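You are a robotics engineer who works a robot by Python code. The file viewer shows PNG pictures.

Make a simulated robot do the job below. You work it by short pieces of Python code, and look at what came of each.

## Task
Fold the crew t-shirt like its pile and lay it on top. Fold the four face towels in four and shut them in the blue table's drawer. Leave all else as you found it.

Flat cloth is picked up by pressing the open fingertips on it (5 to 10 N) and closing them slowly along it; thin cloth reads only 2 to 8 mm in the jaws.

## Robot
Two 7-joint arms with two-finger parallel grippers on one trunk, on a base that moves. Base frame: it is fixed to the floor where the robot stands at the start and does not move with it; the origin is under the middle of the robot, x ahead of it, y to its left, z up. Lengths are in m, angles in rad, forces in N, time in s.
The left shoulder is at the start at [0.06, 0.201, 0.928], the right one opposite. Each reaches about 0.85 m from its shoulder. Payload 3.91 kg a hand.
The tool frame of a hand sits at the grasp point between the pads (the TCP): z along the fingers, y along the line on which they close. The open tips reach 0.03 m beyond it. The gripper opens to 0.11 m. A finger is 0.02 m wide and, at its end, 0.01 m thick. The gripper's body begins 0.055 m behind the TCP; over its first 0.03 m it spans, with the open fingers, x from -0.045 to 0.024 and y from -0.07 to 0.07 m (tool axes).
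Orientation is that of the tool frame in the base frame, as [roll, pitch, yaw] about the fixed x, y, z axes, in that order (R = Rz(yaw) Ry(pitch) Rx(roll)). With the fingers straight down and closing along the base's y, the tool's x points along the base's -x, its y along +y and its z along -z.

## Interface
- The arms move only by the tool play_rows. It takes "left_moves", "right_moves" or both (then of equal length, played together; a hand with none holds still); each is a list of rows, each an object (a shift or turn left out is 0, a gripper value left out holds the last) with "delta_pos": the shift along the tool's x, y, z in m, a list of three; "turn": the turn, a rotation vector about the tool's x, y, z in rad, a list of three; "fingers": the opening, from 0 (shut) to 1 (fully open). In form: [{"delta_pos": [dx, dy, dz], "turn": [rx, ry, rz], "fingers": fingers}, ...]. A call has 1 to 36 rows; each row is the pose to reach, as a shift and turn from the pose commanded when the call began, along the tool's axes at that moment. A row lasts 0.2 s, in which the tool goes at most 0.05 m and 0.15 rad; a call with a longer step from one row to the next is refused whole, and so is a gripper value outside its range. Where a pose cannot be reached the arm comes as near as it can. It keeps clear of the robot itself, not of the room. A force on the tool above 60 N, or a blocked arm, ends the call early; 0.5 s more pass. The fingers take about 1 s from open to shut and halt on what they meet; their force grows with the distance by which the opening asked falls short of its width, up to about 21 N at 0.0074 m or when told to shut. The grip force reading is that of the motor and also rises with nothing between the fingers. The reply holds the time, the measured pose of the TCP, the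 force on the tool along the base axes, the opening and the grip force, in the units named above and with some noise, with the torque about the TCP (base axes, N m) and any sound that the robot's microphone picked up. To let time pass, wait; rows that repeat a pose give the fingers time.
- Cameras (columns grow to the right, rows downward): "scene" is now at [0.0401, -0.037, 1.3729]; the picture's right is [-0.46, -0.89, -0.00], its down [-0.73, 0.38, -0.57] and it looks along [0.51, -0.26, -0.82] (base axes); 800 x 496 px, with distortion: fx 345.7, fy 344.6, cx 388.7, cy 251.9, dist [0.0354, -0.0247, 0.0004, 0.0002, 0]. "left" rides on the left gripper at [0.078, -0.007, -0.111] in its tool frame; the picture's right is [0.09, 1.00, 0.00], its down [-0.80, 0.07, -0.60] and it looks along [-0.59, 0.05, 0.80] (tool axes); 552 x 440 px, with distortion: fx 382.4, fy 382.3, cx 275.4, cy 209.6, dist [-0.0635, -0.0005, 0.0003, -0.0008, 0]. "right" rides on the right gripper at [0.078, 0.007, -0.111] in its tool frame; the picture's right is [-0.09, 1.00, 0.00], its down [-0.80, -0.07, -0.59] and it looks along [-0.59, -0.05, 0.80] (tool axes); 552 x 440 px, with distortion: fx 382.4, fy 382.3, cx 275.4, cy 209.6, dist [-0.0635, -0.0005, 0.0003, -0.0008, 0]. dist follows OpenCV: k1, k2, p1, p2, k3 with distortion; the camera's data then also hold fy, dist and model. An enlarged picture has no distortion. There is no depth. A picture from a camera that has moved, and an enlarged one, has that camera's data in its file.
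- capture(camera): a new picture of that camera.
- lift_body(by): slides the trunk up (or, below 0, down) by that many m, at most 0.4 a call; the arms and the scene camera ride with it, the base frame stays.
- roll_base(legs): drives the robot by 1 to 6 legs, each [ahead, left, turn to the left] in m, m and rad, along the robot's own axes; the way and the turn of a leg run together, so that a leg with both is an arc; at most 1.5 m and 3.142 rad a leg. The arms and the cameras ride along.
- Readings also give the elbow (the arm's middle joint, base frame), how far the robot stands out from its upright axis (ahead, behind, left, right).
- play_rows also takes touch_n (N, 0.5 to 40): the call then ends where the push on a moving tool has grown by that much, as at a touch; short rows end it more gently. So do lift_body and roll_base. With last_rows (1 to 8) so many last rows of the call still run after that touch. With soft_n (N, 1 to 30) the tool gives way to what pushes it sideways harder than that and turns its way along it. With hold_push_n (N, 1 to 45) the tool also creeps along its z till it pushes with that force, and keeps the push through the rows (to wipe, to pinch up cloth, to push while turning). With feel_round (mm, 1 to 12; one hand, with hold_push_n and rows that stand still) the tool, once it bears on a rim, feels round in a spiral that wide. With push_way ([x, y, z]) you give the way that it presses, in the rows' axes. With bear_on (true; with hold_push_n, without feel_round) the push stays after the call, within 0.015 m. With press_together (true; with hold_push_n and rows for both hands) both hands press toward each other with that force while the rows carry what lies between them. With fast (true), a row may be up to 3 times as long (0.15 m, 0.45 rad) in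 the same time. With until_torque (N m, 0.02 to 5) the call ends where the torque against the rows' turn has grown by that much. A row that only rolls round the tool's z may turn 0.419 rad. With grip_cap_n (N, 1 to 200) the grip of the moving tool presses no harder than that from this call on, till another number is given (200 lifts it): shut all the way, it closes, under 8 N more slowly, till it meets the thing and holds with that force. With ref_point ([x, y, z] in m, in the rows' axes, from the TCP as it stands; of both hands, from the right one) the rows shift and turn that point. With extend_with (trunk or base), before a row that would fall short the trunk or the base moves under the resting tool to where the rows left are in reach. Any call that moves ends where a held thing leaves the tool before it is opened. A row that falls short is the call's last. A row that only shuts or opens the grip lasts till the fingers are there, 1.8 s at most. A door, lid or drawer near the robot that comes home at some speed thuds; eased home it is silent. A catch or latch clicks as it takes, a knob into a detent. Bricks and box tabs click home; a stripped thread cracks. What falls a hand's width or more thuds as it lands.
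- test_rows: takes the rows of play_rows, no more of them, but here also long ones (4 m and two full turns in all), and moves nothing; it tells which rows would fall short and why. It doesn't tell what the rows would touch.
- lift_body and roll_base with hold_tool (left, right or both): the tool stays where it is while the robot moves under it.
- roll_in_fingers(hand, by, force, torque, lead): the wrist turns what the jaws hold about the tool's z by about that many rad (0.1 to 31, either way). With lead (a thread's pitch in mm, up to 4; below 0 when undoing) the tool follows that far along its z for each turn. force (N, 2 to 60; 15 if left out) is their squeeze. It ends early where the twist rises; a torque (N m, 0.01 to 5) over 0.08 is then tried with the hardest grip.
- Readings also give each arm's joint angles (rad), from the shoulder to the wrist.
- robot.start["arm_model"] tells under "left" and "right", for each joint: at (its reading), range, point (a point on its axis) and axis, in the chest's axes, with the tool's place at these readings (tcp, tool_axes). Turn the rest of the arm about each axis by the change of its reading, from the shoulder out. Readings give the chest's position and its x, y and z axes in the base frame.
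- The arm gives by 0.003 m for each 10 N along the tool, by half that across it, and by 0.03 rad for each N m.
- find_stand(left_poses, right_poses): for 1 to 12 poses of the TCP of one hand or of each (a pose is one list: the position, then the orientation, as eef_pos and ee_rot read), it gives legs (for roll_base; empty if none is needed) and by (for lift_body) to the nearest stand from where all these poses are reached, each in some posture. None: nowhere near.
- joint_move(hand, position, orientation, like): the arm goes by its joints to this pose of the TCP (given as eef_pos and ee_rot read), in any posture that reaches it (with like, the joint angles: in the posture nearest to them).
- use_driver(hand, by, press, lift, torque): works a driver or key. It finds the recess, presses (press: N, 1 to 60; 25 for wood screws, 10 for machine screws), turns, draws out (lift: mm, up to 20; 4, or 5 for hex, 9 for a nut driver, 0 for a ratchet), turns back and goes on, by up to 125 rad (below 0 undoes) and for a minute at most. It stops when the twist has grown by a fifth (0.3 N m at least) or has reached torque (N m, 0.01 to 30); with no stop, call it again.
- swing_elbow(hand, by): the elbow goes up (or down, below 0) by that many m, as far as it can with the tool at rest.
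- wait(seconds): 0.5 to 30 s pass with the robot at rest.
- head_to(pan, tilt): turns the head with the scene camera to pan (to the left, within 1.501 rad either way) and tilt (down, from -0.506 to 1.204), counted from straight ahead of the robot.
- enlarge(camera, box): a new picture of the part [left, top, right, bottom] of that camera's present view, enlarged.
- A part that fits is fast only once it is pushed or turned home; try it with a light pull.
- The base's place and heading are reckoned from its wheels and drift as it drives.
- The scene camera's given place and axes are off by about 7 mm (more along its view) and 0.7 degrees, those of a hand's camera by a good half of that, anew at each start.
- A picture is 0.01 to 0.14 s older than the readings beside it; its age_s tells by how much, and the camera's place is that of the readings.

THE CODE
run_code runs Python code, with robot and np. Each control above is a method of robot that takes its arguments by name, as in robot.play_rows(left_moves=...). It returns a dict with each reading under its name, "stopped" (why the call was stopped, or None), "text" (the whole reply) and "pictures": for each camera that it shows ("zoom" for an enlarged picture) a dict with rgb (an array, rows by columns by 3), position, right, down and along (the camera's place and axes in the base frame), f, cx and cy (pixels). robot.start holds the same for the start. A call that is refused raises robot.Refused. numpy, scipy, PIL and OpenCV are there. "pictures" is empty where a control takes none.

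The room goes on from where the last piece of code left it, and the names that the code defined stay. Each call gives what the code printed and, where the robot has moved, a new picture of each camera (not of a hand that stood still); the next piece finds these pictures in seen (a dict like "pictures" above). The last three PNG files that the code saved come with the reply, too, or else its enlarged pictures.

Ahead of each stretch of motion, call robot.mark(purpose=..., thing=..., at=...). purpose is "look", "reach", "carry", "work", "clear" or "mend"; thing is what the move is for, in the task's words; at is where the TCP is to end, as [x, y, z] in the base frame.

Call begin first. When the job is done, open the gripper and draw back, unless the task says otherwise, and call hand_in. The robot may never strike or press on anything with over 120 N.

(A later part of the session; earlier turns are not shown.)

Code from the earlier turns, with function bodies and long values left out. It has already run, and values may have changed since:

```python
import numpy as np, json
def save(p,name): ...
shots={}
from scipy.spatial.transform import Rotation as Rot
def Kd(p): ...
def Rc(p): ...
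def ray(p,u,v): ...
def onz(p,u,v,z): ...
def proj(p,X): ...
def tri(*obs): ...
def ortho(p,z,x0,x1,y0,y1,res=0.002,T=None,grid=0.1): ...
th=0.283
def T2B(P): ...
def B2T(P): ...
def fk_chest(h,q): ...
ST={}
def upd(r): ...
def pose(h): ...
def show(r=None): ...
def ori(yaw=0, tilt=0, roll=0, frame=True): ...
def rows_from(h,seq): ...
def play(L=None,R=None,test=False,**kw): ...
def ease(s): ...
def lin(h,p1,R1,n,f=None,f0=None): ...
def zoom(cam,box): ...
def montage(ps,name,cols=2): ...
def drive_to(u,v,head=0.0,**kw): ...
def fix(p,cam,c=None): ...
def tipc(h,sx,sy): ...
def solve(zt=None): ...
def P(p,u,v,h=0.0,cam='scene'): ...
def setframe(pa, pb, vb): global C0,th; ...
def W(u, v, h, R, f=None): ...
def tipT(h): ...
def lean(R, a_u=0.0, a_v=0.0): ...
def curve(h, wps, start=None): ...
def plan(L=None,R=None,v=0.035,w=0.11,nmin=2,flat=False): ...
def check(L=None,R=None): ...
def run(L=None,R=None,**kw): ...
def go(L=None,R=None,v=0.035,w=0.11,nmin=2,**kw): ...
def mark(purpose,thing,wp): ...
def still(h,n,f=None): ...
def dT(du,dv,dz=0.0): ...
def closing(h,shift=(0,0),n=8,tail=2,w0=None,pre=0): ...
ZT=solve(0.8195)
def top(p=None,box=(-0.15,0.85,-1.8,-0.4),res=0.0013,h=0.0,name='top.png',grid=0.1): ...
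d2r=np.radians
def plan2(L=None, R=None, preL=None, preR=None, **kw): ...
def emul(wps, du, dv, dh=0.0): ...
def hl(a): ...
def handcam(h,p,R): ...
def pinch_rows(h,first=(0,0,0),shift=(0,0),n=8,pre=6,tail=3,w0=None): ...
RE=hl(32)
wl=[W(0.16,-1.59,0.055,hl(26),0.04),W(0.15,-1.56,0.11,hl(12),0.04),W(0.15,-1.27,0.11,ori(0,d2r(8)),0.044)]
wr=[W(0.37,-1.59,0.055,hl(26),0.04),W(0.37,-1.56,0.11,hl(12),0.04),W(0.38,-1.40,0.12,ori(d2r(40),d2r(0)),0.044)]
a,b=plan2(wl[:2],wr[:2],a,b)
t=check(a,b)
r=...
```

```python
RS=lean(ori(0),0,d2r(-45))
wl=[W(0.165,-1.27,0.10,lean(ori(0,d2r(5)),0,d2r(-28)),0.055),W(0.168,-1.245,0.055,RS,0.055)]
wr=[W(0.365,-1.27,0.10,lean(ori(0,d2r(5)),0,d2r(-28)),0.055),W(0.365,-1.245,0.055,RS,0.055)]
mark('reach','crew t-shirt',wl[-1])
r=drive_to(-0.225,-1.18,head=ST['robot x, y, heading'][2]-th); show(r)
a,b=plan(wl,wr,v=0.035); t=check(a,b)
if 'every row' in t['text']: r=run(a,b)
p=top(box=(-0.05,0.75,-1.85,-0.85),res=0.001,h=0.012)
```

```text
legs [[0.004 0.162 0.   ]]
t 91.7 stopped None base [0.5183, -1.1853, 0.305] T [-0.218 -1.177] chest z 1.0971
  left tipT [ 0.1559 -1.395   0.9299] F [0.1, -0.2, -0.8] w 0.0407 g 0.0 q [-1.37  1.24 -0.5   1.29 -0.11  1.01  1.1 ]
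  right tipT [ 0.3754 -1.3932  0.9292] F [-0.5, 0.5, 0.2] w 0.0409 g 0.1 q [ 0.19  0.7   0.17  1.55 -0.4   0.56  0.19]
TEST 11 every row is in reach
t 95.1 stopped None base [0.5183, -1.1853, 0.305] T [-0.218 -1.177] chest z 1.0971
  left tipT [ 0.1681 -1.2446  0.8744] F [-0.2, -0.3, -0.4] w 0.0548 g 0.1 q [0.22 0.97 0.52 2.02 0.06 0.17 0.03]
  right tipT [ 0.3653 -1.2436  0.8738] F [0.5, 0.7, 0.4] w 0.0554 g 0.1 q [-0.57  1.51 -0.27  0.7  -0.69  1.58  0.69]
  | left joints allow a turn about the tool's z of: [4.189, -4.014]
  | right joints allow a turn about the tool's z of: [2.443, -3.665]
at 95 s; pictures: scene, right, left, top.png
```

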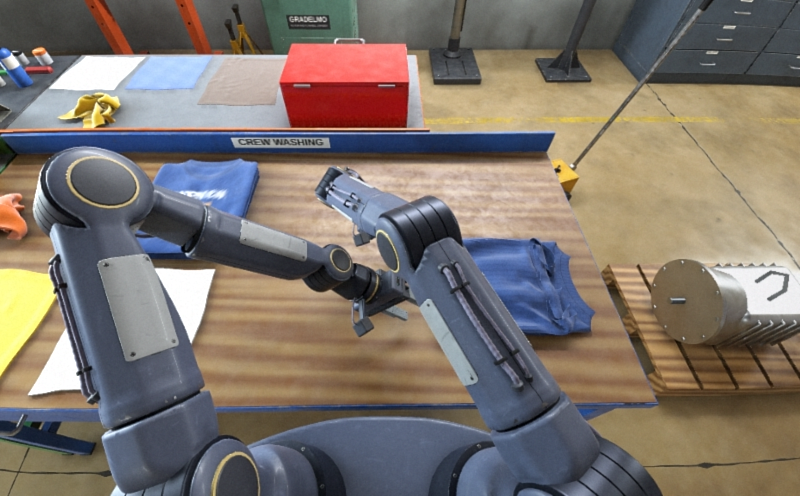

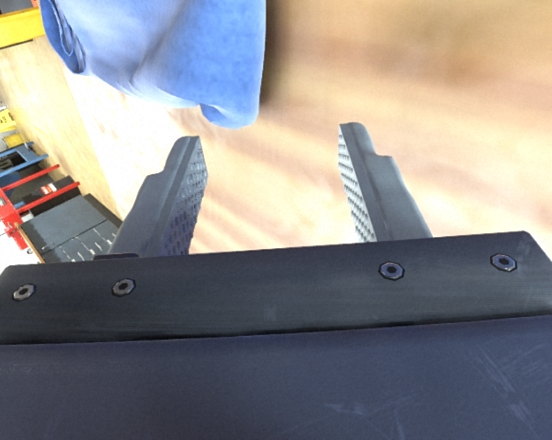

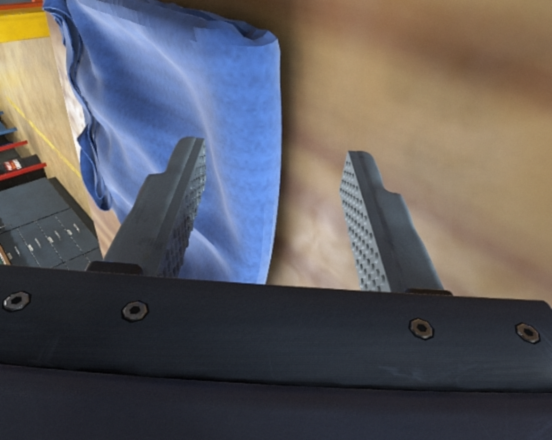

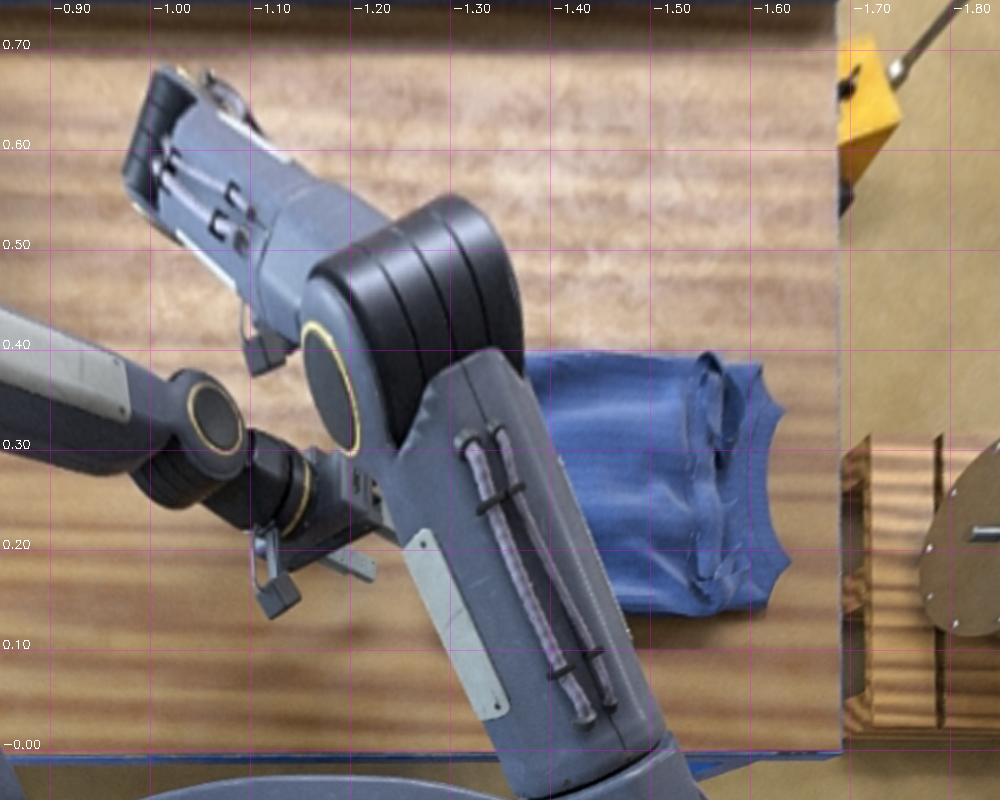

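```python
for hh in(0.005,0.012):
    print(hh,[np.round(P(seen['left'],*q,hh,'left')[:2],3) for q in[(279,42),(281,120),(277,220),(268,283)]],[np.round(P(seen['right'],*q,hh,'right')[:2],3) for q in[(266,5),(263,70),(256,120)]])
def tri2(*obs): 
    X,e=tri(*[(fix(p,c),u,v) for p,c,u,v in obs]); t=B2T(X)[0]; t[2]-=ZT; return np.round(t,4),e
montage([zoom('left',[130,0,380,200]),zoom('right',[130,0,380,200])],'m.png')
```

```text
0.005 [array([ 0.137, -1.297]), array([ 0.178, -1.29 ]), array([ 0.246, -1.285]), array([ 0.308, -1.286])] [array([ 0.32 , -1.291]), array([ 0.354, -1.298]), array([ 0.386, -1.309])]
0.012 [array([ 0.135, -1.29 ]), array([ 0.174, -1.284]), array([ 0.239, -1.279]), array([ 0.298, -1.28 ])] [array([ 0.319, -1.283]), array([ 0.351, -1.29 ]), array([ 0.382, -1.301])]
at 95 s; pictures: m.png
```

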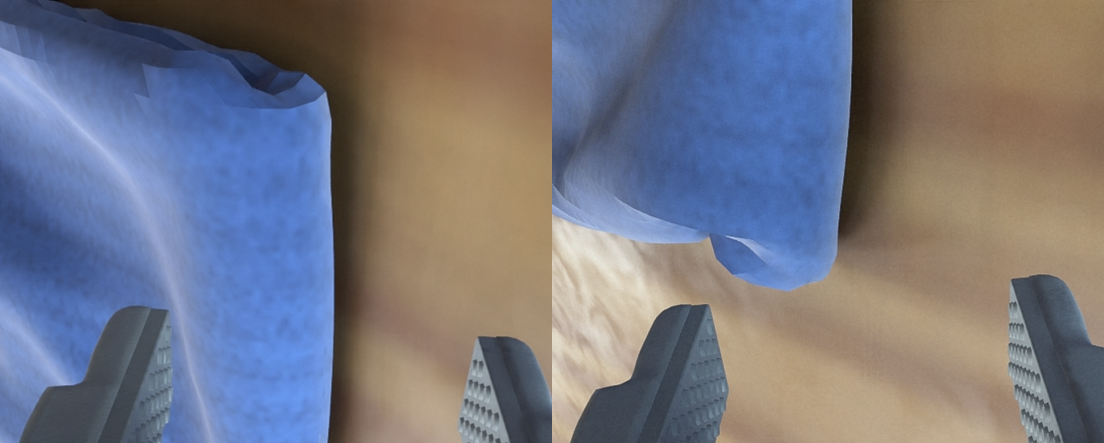

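```python
def WL(u,v,h,R,w,f='same'):
    # pose whose LOWER finger's inner tip edge is at (u,v,h), for opening w
    y=R.apply([0,1,0]); y=y if y[2]<0 else -y
    tip=T2B([u,v,ZT+h])[0]-y*w/2
    return (tip-R.apply([0,0,0.03]),R,(w if f=='same' else f)/0.11)
wl=[WL(0.168,-1.262,0.011,RS,0.06),WL(0.168,-1.285,0.009,RS,0.06),WL(0.168,-1.303,0.009,RS,0.06)]
wr=[WL(0.360,-1.268,0.011,RS,0.06),WL(0.360,-1.292,0.009,RS,0.06),WL(0.360,-1.311,0.009,RS,0.06)]
a,b=plan(wl,wr,v=0.014); t=check(a,b)
if 'every row' in t['text']: r=run(a,b)
```

```text
TEST 8 every row is in reach
t 98.0 stopped None base [0.5183, -1.1853, 0.305] T [-0.218 -1.177] chest z 1.0971
  left tipT [ 0.1676 -1.3251  0.8491] F [-0.1, 0.0, -0.4] w 0.0609 g 0.0 q [-0.02  1.13  0.46  1.89  0.11  0.07  0.11]
  right tipT [ 0.3593 -1.3342  0.8501] F [0.5, 1.1, 0.1] w 0.0594 g 0.3 q [-0.48  1.38 -0.33  1.01 -0.74  1.34  0.73]
  | left joints allow a turn about the tool's z of: [4.363, -4.014]
  | right joints allow a turn about the tool's z of: [2.618, -3.84]
at 98 s; pictures: scene, right, left
```

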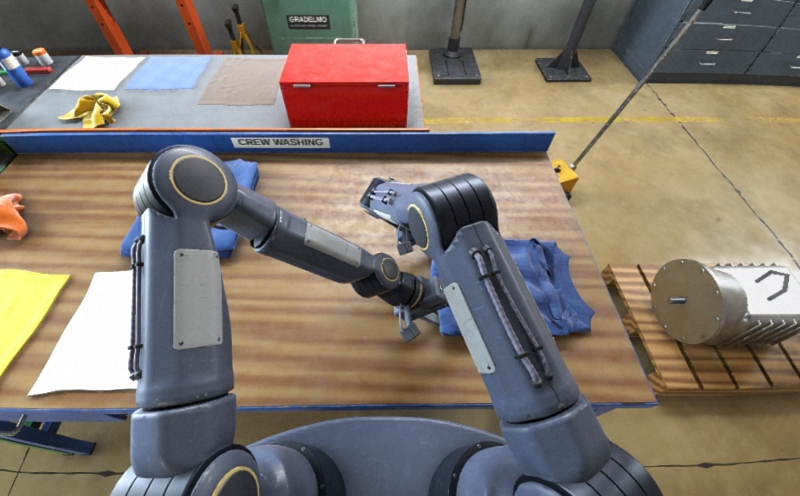

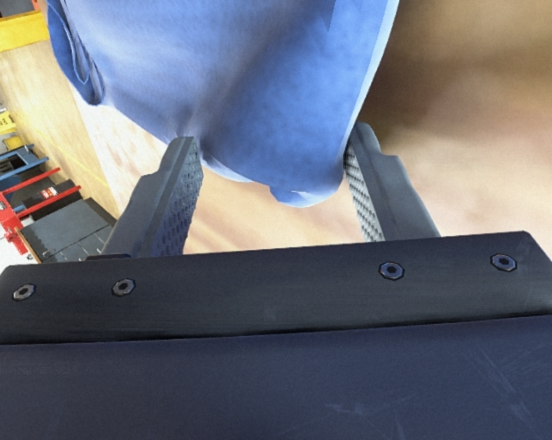

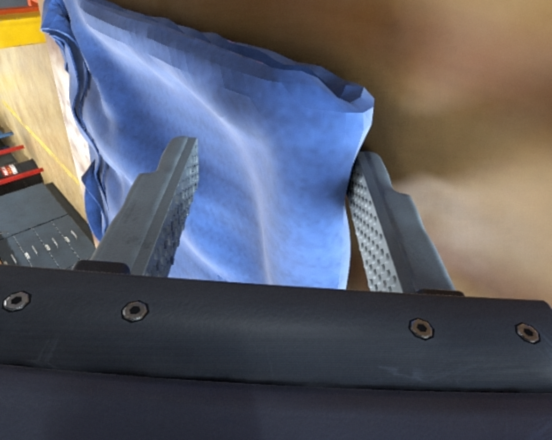

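```python
ws=[0.06,0.06,0.054,0.048,0.042,0.036,0.03,0.024,0.018,0.014,0.014,0.014,0.014]
fs_=[0.054,0.048,0.042,0.036,0.03,0.024,0.018,0.012,0.0,0,0,0,0]
a=[WL(0.168,-1.303-0.0006*i,0.009,RS,w,f) for i,(w,f) in enumerate(zip(ws,fs_))]
b=[WL(0.360,-1.311-0.0006*i,0.009,RS,w,f) for i,(w,f) in enumerate(zip(ws,fs_))]
r=run(a,b)
```

```text
t 101.5 stopped None base [0.5183, -1.1853, 0.305] T [-0.218 -1.177] chest z 1.0972
  left tipT [ 0.1686 -1.3148  0.8335] F [0.4, 0.5, 3.6] w 0.0084 g 20.6 q [0.04 1.17 0.47 1.89 0.08 0.05 0.07]
  right tipT [ 0.36   -1.3226  0.8332] F [0.5, 0.7, 2.7] w 0.0084 g 13.4 q [-0.48  1.43 -0.32  0.96 -0.73  1.35  0.74]
  | left joints allow a turn about the tool's z of: [4.363, -4.189]
  | right joints allow a turn about the tool's z of: [2.618, -3.84]
at 102 s; pictures: scene, right, left
```

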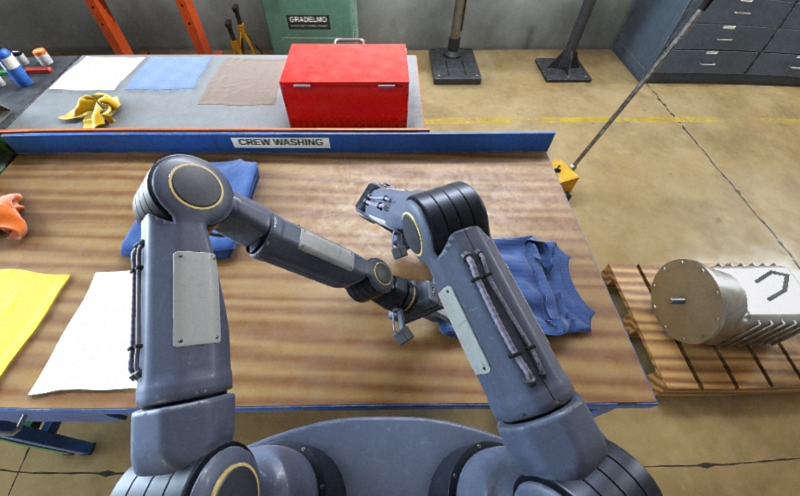

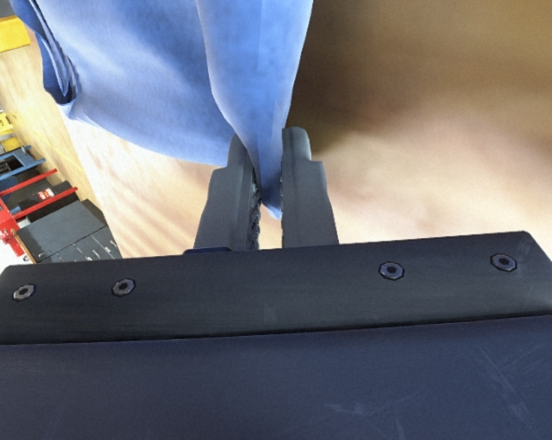

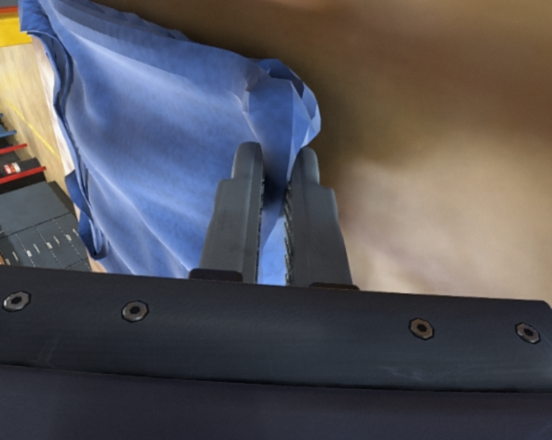

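```python
HS=0.096
def pairpose(u,v,h,psi,al,f=0.0,hs=None):
    hs=HS if hs is None else hs
    ps=d2r(psi); R=Rot.from_euler('z',ps)*lean(ori(0),0,d2r(al)); s=np.array([np.cos(ps),np.sin(ps)])*hs
    return W(u-s[0],v-s[1],h,R,f),W(u+s[0],v+s[1],h,R,f)
pp=[pairpose(0.264,-1.325,0.05,-2,-42),pairpose(0.26,-1.36,0.17,-3,-25),pairpose(0.25,-1.33,0.31,-15,0),pairpose(0.28,-1.23,0.41,-55,25),pairpose(0.37,-1.18,0.43,-90,52)]
a,b=plan([x[0] for x in pp],[x[1] for x in pp],v=0.03,w=0.10); t=check(a,b)
mark('carry','crew t-shirt',W(0.345,-0.67,0.06,RS))
if 'every row' in t['text']: r=run(a,b)
```

```text
TEST 28 every row is in reach
t 107.7 stopped None base [0.5183, -1.1853, 0.305] T [-0.218 -1.177] chest z 1.0977
  left tipT [ 0.3685 -1.0866  1.2499] F [0.7, -1.0, -2.8] w 0.0073 g 21.4 q [-0.64  0.29 -0.13  1.55 -0.92  0.77 -0.7 ]
  right tipT [ 0.3677 -1.276   1.2482] F [-0.2, 1.7, -0.8] w 0.0076 g 12.2 q [-0.86  0.31 -0.41  1.55 -0.8   0.69  2.37]
  | left joints allow a turn about the tool's z of: [2.269, -5.061]
  | right joints allow a turn about the tool's z of: [0.698, -5.411]
at 108 s; pictures: scene, right, left
```

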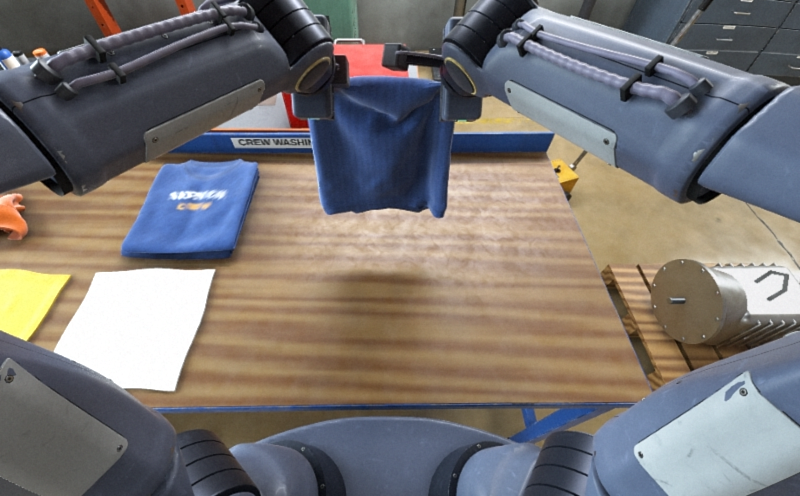

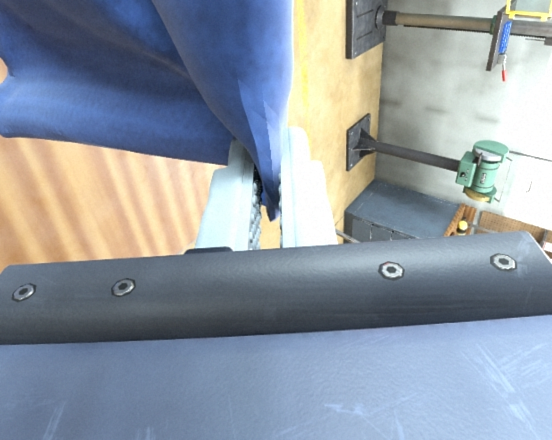

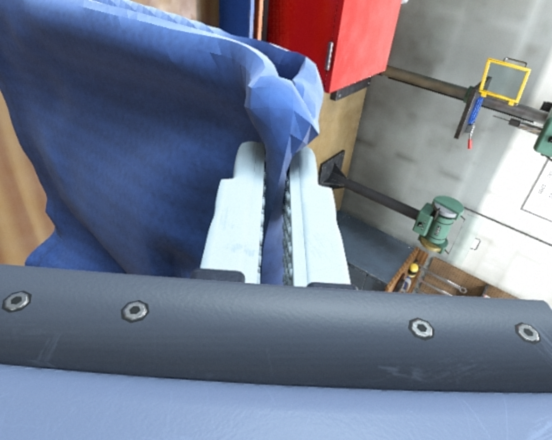

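```python
zp=zoom('scene',[105,145,285,275]); zh=zoom('scene',[290,60,480,240]); montage([zp,zh],'m.png')
sc=seen['scene']
def onu(p,u_,v_,u,cam='scene'):
    o,w=ray(fix(p,cam),u_,v_); o=B2T(o)[0]; w=B2T(T2B([0,0,0])[0]+w)[0]; X=o+w*(u-o[0])/w[0]; X[2]-=ZT; return X
for u in(0.37,0.39,0.41): print(u,np.round(onu(sc,327,214,u),3),np.round(onu(sc,442,217,u),3))
```

```text
0.37 [ 0.37  -1.047  0.137] [ 0.37  -1.307  0.126]
0.39 [ 0.39  -1.041  0.115] [ 0.39  -1.312  0.103]
0.41 [ 0.41  -1.036  0.093] [ 0.41  -1.317  0.081]
at 109 s; pictures: m.png
```

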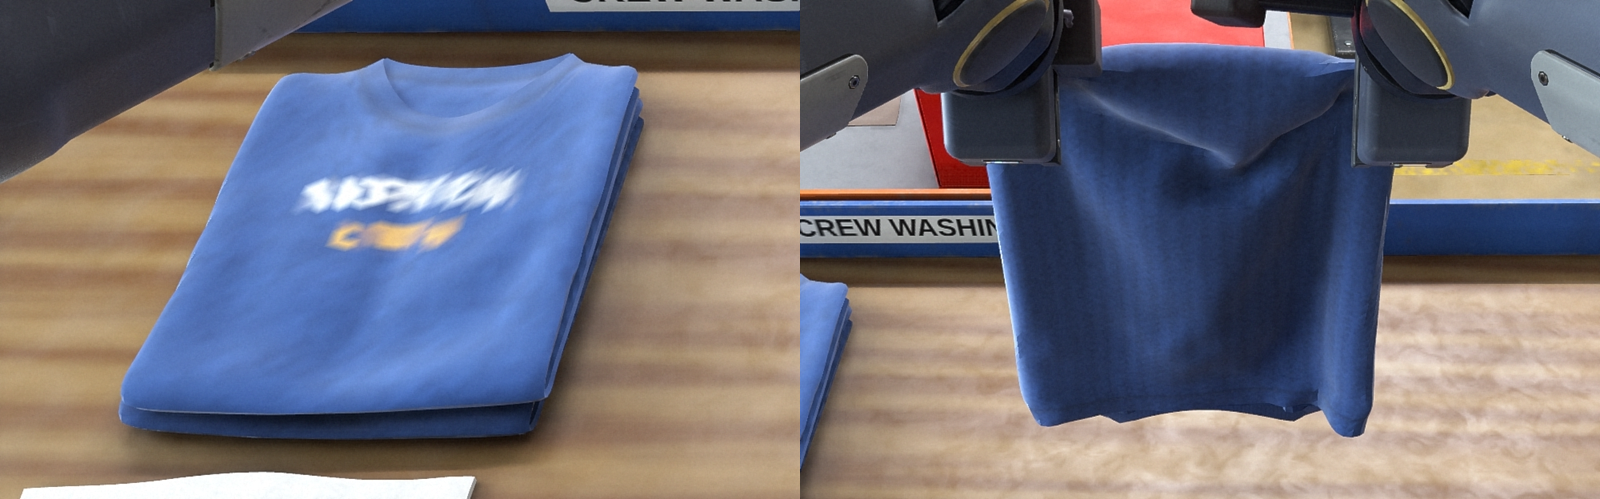

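```python
print([np.round(P(zp,*q,0.035)[:2],3) for q in[(122,392),(546,392),(637,68),(280,76),(385,59),(572,54)]])
r=drive_to(-0.213,-0.668,head=0.0); show(r)
p=top(box=(-0.1,0.8,-1.15,-0.15),res=0.001,h=0.0)
```

```text
[array([ 0.355, -0.536]), array([ 0.354, -0.807]), array([ 0.671, -0.796]), array([ 0.663, -0.521]), array([ 0.683, -0.596]), array([ 0.688, -0.741])]
legs [[0.003 0.509 0.009]]
t 112.4 stopped None base [0.3601, -0.7021, 0.317] T [-0.22  -0.669] chest z 1.0977
  left tipT [ 0.3717 -0.5686  1.2497] F [1.0, -1.2, -2.4] w 0.0073 g 20.5 q [-0.64  0.29 -0.13  1.55 -0.92  0.77 -0.7 ]
  right tipT [ 0.3742 -0.7586  1.2481] F [-0.3, 1.9, -0.4] w 0.0076 g 11.5 q [-0.85  0.32 -0.41  1.55 -0.8   0.7   2.36]
at 113 s; pictures: scene, right, left, top.png
```

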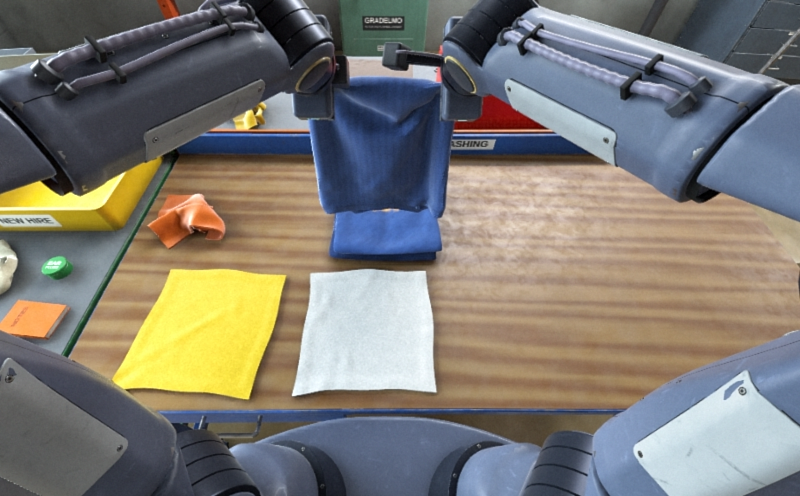

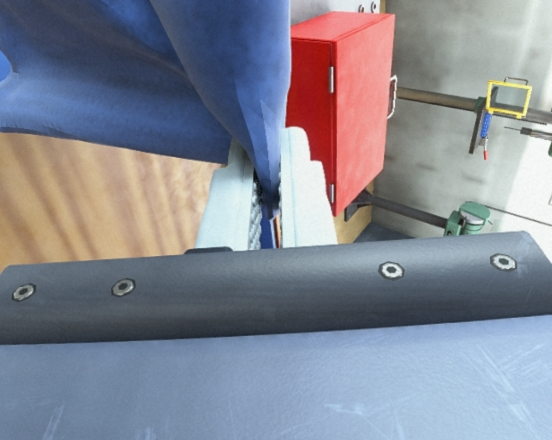

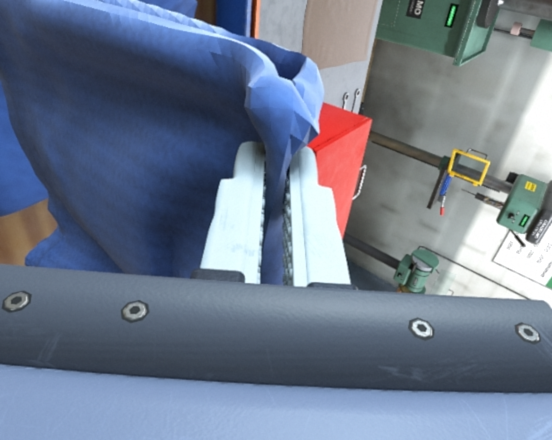

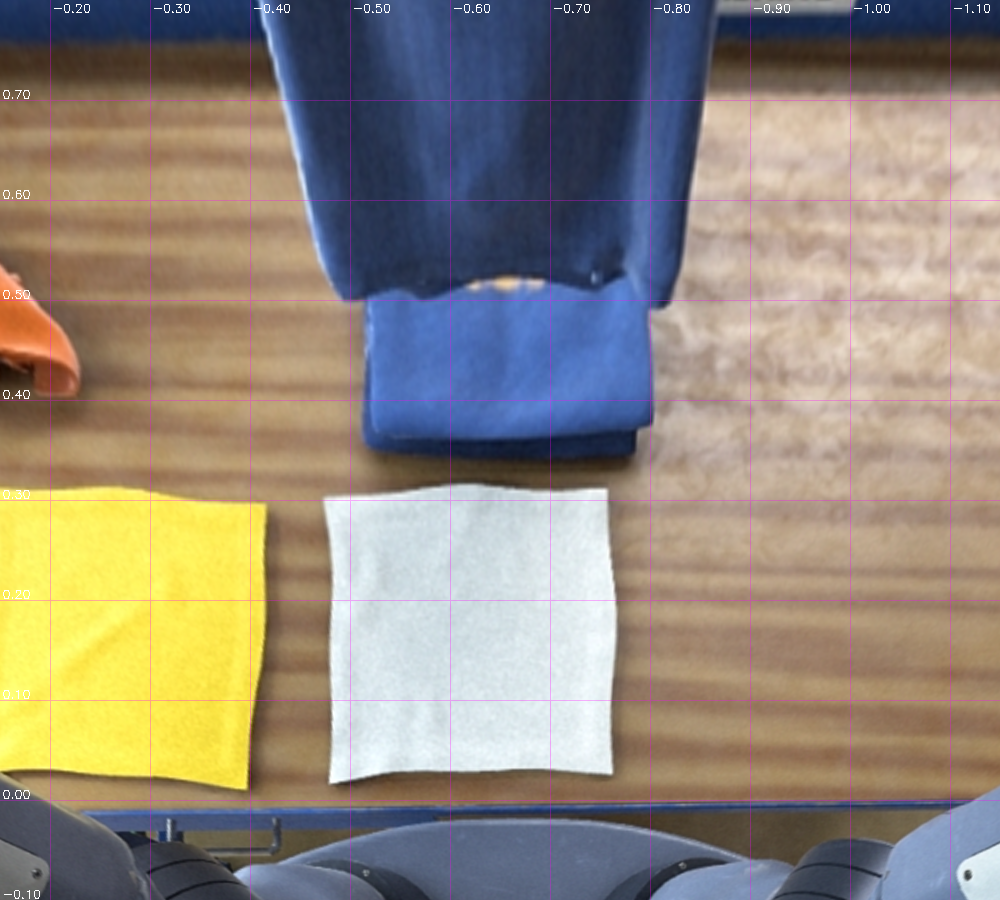

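```python
pp=[pairpose(0.58,-0.660,0.425,-90,74),pairpose(0.683,-0.658,0.39,-90,85),pairpose(0.665,-0.658,0.35,-90,80),pairpose(0.585,-0.660,0.285,-89.5,70),pairpose(0.495,-0.662,0.20,-89,63),pairpose(0.425,-0.663,0.125,-89,58),pairpose(0.392,-0.664,0.09,-89,55)]
a,b=plan([x[0] for x in pp[:2]],[x[1] for x in pp[:2]],v=0.026,w=0.10)
a+=[a[-1]]*2; b+=[b[-1]]*2
a,b=plan2([x[0] for x in pp[2:]],[x[1] for x in pp[2:]],a,b,v=0.028,w=0.10); t=check(a,b)
if 'every row' in t['text']: r=run(a,b)
p=top(box=(0.1,0.9,-1.05,-0.25),res=0.001,h=0.05)
```

```text
TEST 32 every row is in reach
t 121.7 stopped None base [0.36, -0.702, 0.317] T [-0.22  -0.669] chest z 1.0972
  left tipT [ 0.3902 -0.5675  0.909 ] F [0.9, -1.0, -1.6] w 0.0069 g 21.1 q [-0.57  0.96 -0.44  1.92  0.45 -0.57 -1.76]
  right tipT [ 0.394  -0.7589  0.9087] F [0.1, 2.1, -0.1] w 0.0069 g 16.5 q [-0.99  1.32 -1.04  1.91 -0.24 -0.5   2.54]
  | left joints allow a turn about the tool's z of: [0.0, -6.283]
  | right joints allow a turn about the tool's z of: [3.665, 0.0]
at 122 s; pictures: scene, right, left, top.png
```

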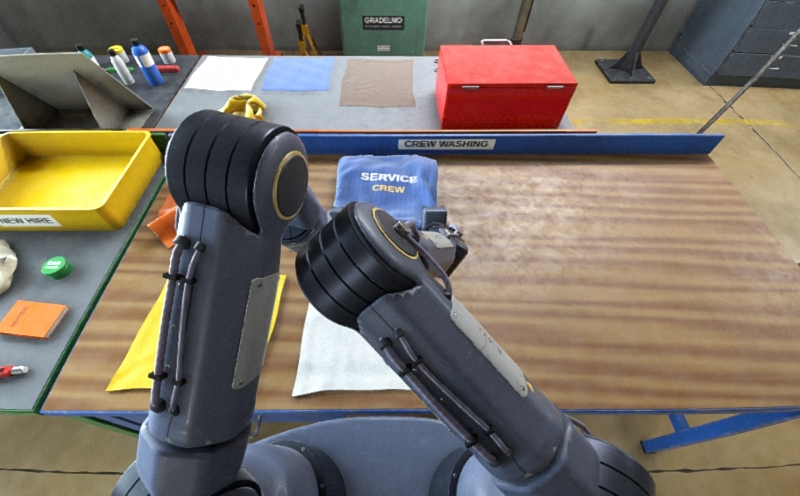

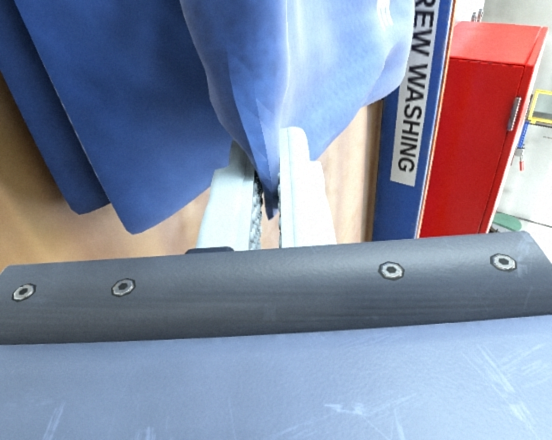

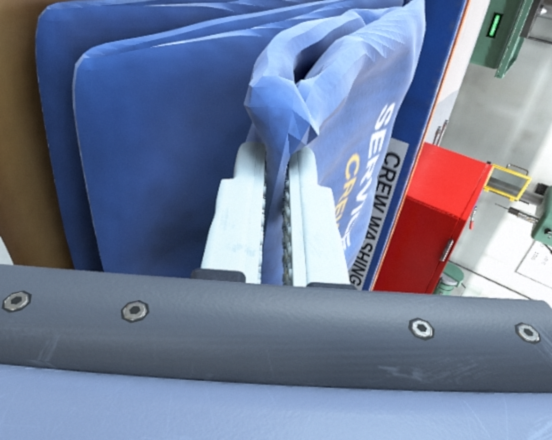

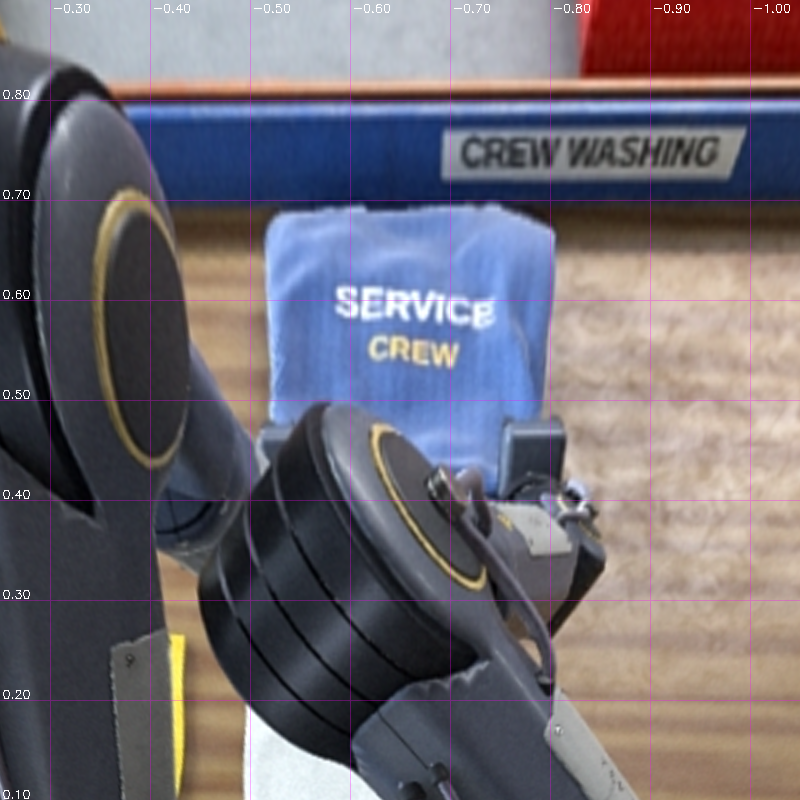

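```python
show()
z1=zoom('scene',[320,140,453,230]); z2=zoom('left',[30,0,450,300]); z3=zoom('right',[30,0,450,300])
montage([z1,z2,z3],'m.png')
sl=robot.capture(camera='left')['pictures']['left']; sr=robot.capture(camera='right')['pictures']['right']
for hh in(0.025,0.03,0.035,0.04):
    print(hh,np.round(P(sl,78,58,hh,'left'),3),np.round(P(sr,133,234,hh,'right'),3),np.round(P(shots['e'],140+70/5,120+412/5,hh),3))
```

```text
t 121.7 stopped None base [0.36, -0.702, 0.317] T [-0.22  -0.669] chest z 1.0972
  left tipT [ 0.3902 -0.5675  0.909 ] F [0.9, -1.0, -1.6] w 0.0069 g 21.1 q [-0.57  0.96 -0.44  1.92  0.45 -0.57 -1.76]
  right tipT [ 0.394  -0.7589  0.9087] F [0.1, 2.1, -0.1] w 0.0069 g 16.5 q [-0.99  1.32 -1.04  1.91 -0.24 -0.5   2.54]
0.025 [ 0.352 -0.533  0.844] [ 0.358 -0.804  0.844] [ 0.365 -0.534  0.844]
0.03 [ 0.349 -0.532  0.849] [ 0.356 -0.801  0.849] [ 0.36  -0.538  0.849]
0.035 [ 0.347 -0.531  0.854] [ 0.353 -0.797  0.854] [ 0.355 -0.543  0.854]
0.04 [ 0.344 -0.529  0.859] [ 0.351 -0.793  0.859] [ 0.351 -0.548  0.859]
at 122 s; pictures: m.png
```

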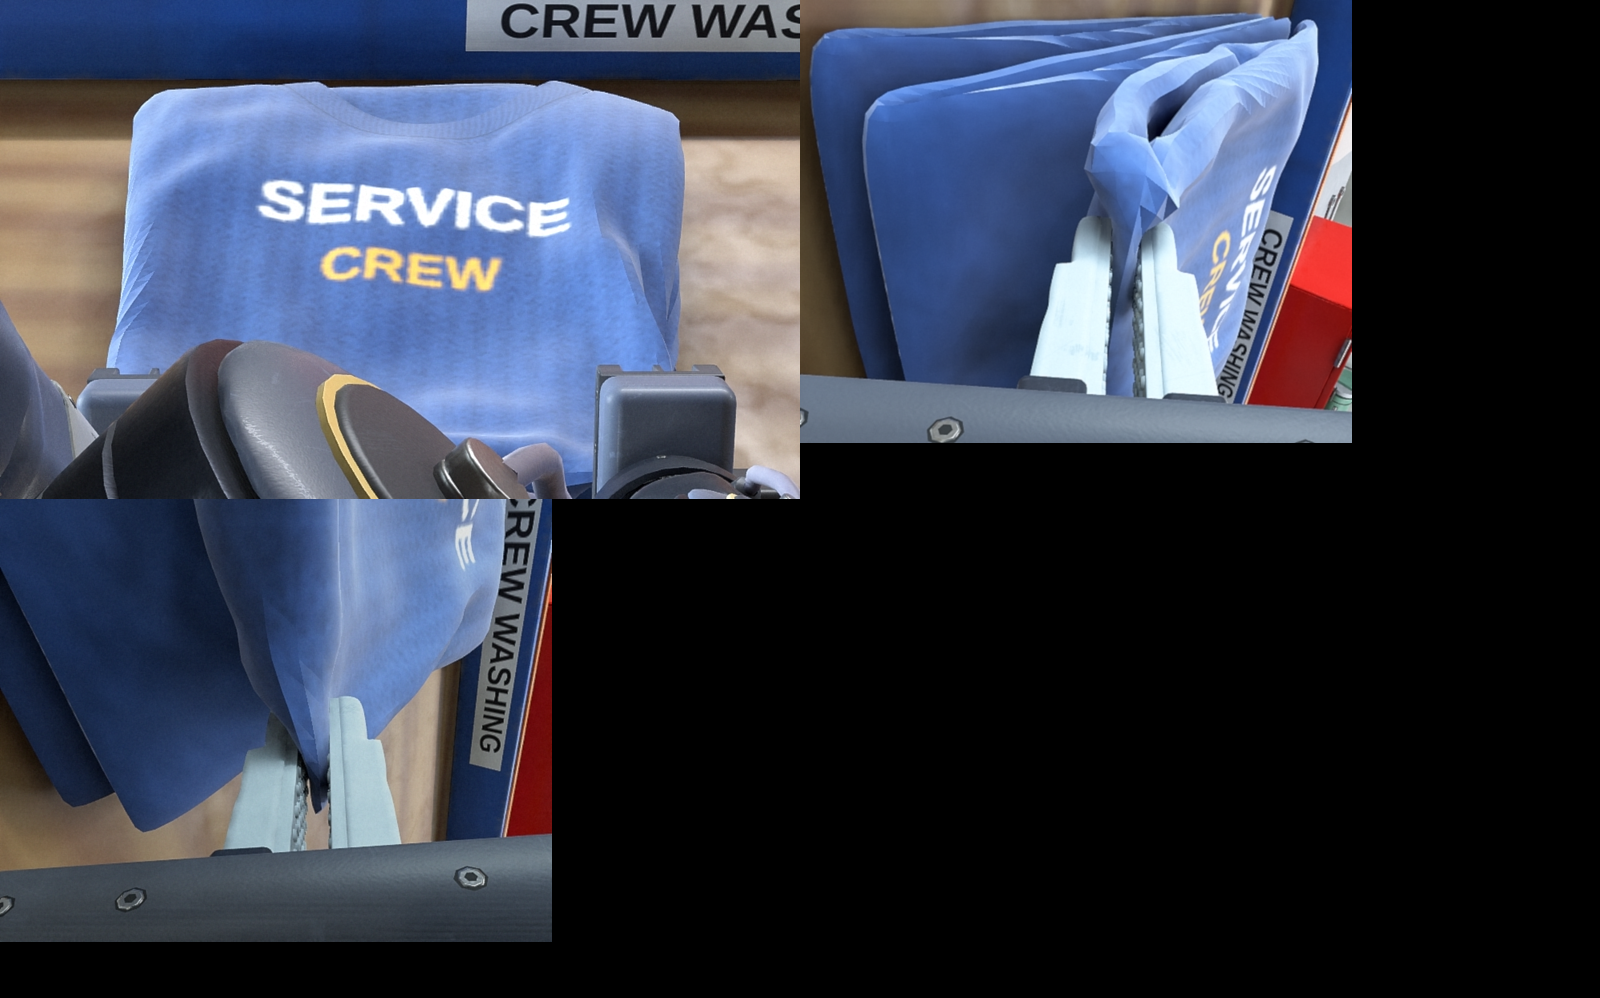

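```python
pp=[pairpose(0.372,-0.665,0.074,-89,56),pairpose(0.358,-0.666,0.06,-89,58)]
a,b=plan([x[0] for x in pp],[x[1] for x in pp],v=0.012); t=check(a,b)
if 'every row' in t['text']: r=run(a,b)
z1=zoom('scene',[320,140,453,230]); z2=zoom('left',[30,0,450,300]); z3=zoom('right',[30,0,450,300])
montage([z1,z2,z3],'m.png')
```

```text
TEST 5 every row is in reach
t 123.4 stopped None base [0.36, -0.702, 0.317] T [-0.22  -0.669] chest z 1.0981
  left tipT [ 0.357  -0.5704  0.8791] F [1.4, -0.9, -1.6] w 0.0069 g 20.7 q [-0.38  1.   -0.19  2.02  0.46 -0.87 -1.87]
  right tipT [ 0.3595 -0.7615  0.8798] F [0.7, 2.6, 0.7] w 0.0069 g 16.7 q [-1.05  1.47 -1.04  2.02 -0.06 -0.69  2.53]
  | left joints allow a turn about the tool's z of: [0.0, -6.283]
  | right joints allow a turn about the tool's z of: [3.491, 0.0]
at 124 s; pictures: scene, right, left, m.png
```

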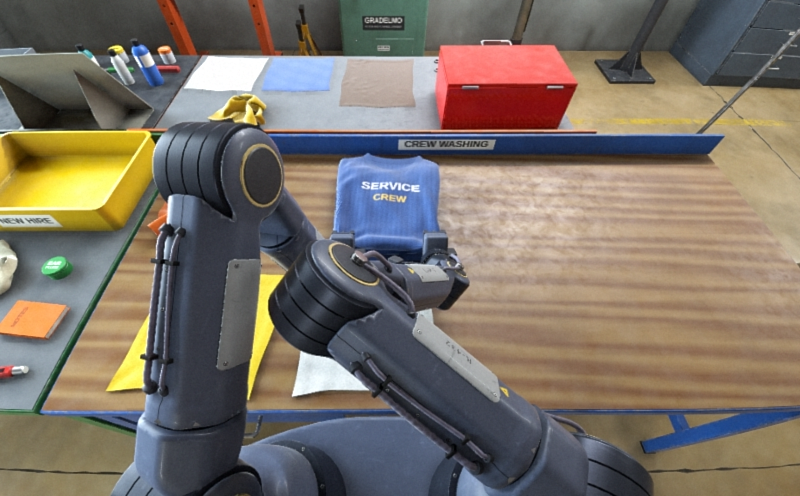

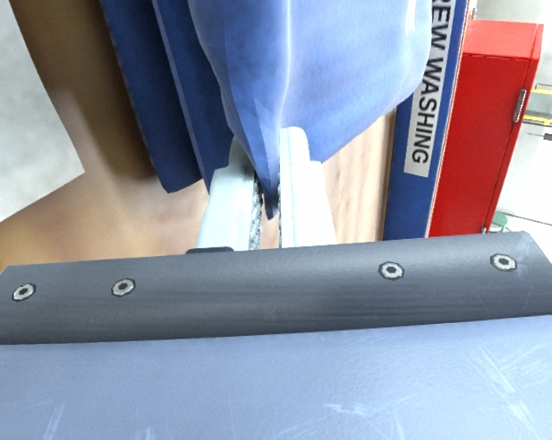

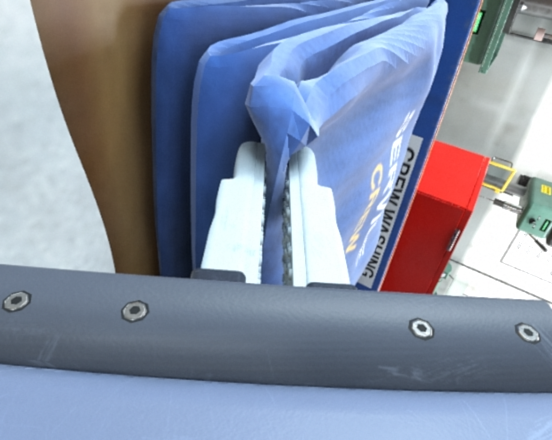

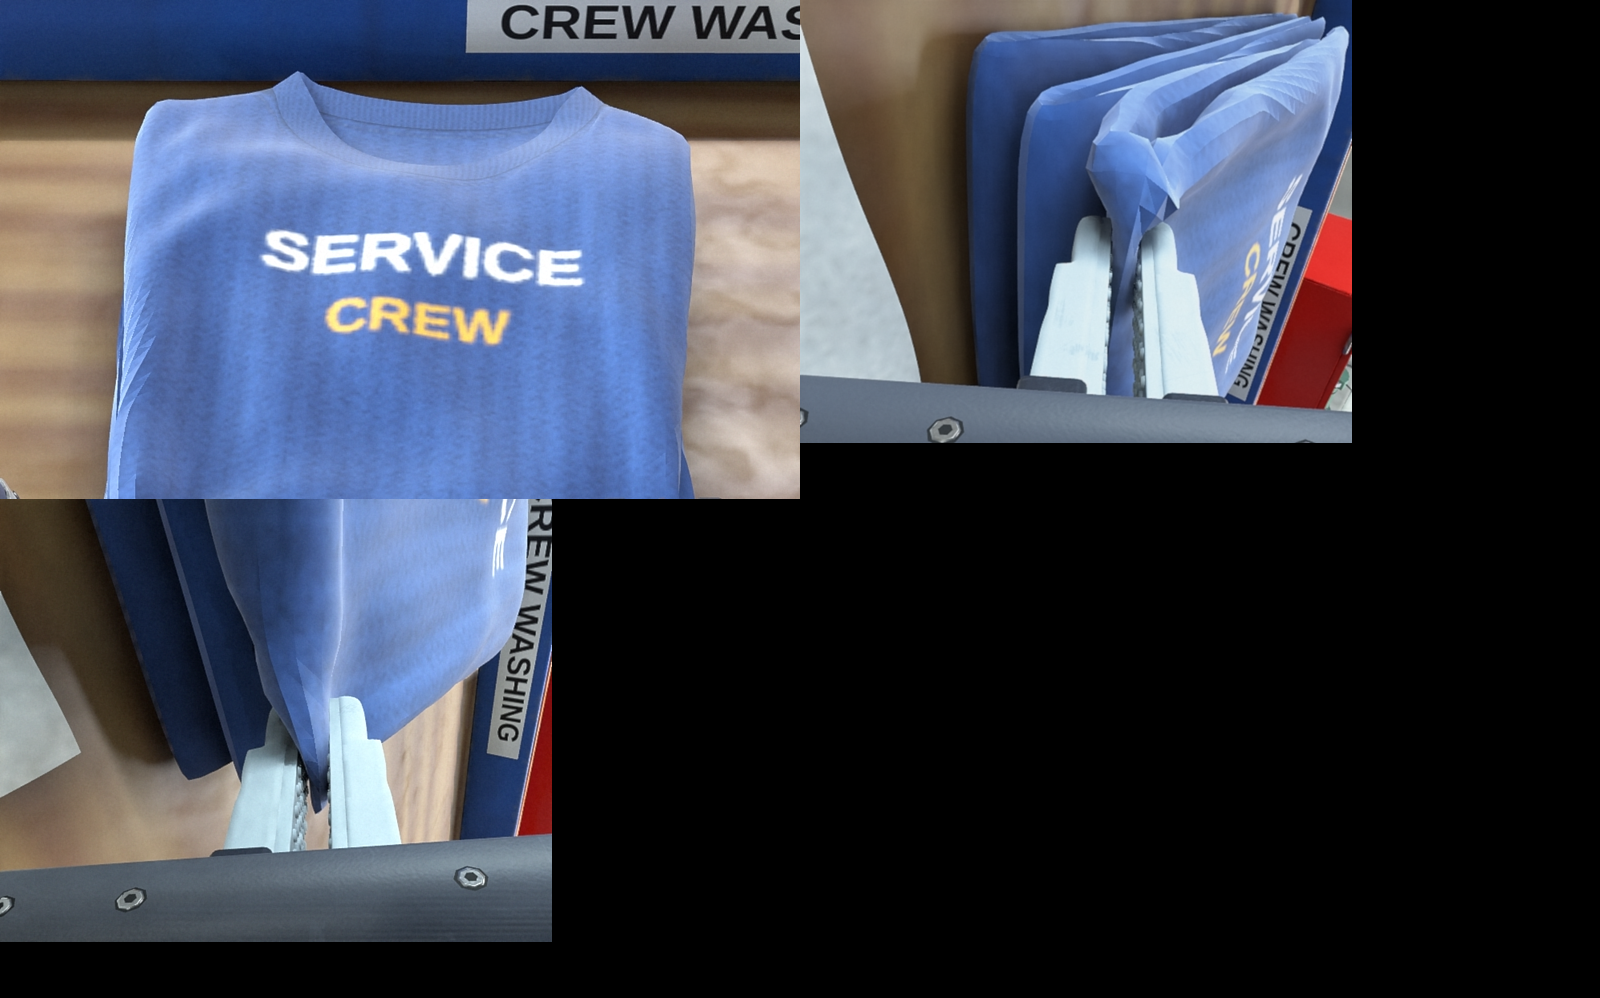

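```python
op=[pairpose(0.358+0.001*i,-0.666,0.06+0.0022*i,-89,58,f=0.007+0.008*i) for i in(1,2,3,4,4)]
a0=[x[0] for x in op]; b0=[x[1] for x in op]
q=pairpose(0.315,-0.666,0.08,-89,56,f=0.04)
wl=[q[0],W(0.26,-0.53,0.12,lean(ori(d2r(-90)),d2r(25)),0.04),W(0.25,-0.45,0.13,lean(ori(d2r(-90)),d2r(0)),0.04)]
wr=[q[1],W(0.26,-0.80,0.12,lean(ori(d2r(-60)),d2r(25)),0.04),W(0.25,-0.86,0.13,lean(ori(d2r(0)),d2r(0)),0.04)]
a,b=plan2(wl,wr,a0,b0,v=0.03,w=0.115); t=check(a,b)
mark('clear','crew t-shirt',wl[-1])
if 'every row' in t['text']: r=run(a,b)
p=top(box=(-0.1,0.8,-1.0,0.05),res=0.001,h=0.003)
```

```text
TEST 24 every row is in reach
t 129.7 stopped None base [0.36, -0.702, 0.317] T [-0.22  -0.669] chest z 1.098
  left tipT [ 0.2491 -0.4504  0.949 ] F [0.1, -0.3, -0.6] w 0.0389 g 0.0 q [-0.86  1.   -1.32  1.76  0.73  1.03 -2.18]
  right tipT [ 0.2496 -0.8607  0.9479] F [-0.3, 0.3, 0.1] w 0.0391 g 0.1 q [ 0.1   0.56  0.25  1.77 -0.59  0.96  0.5 ]
  | left joints allow a turn about the tool's z of: [1.92, -5.411]
  | right joints allow a turn about the tool's z of: [3.491, -3.84]
at 130 s; pictures: scene, right, left, top.png
```

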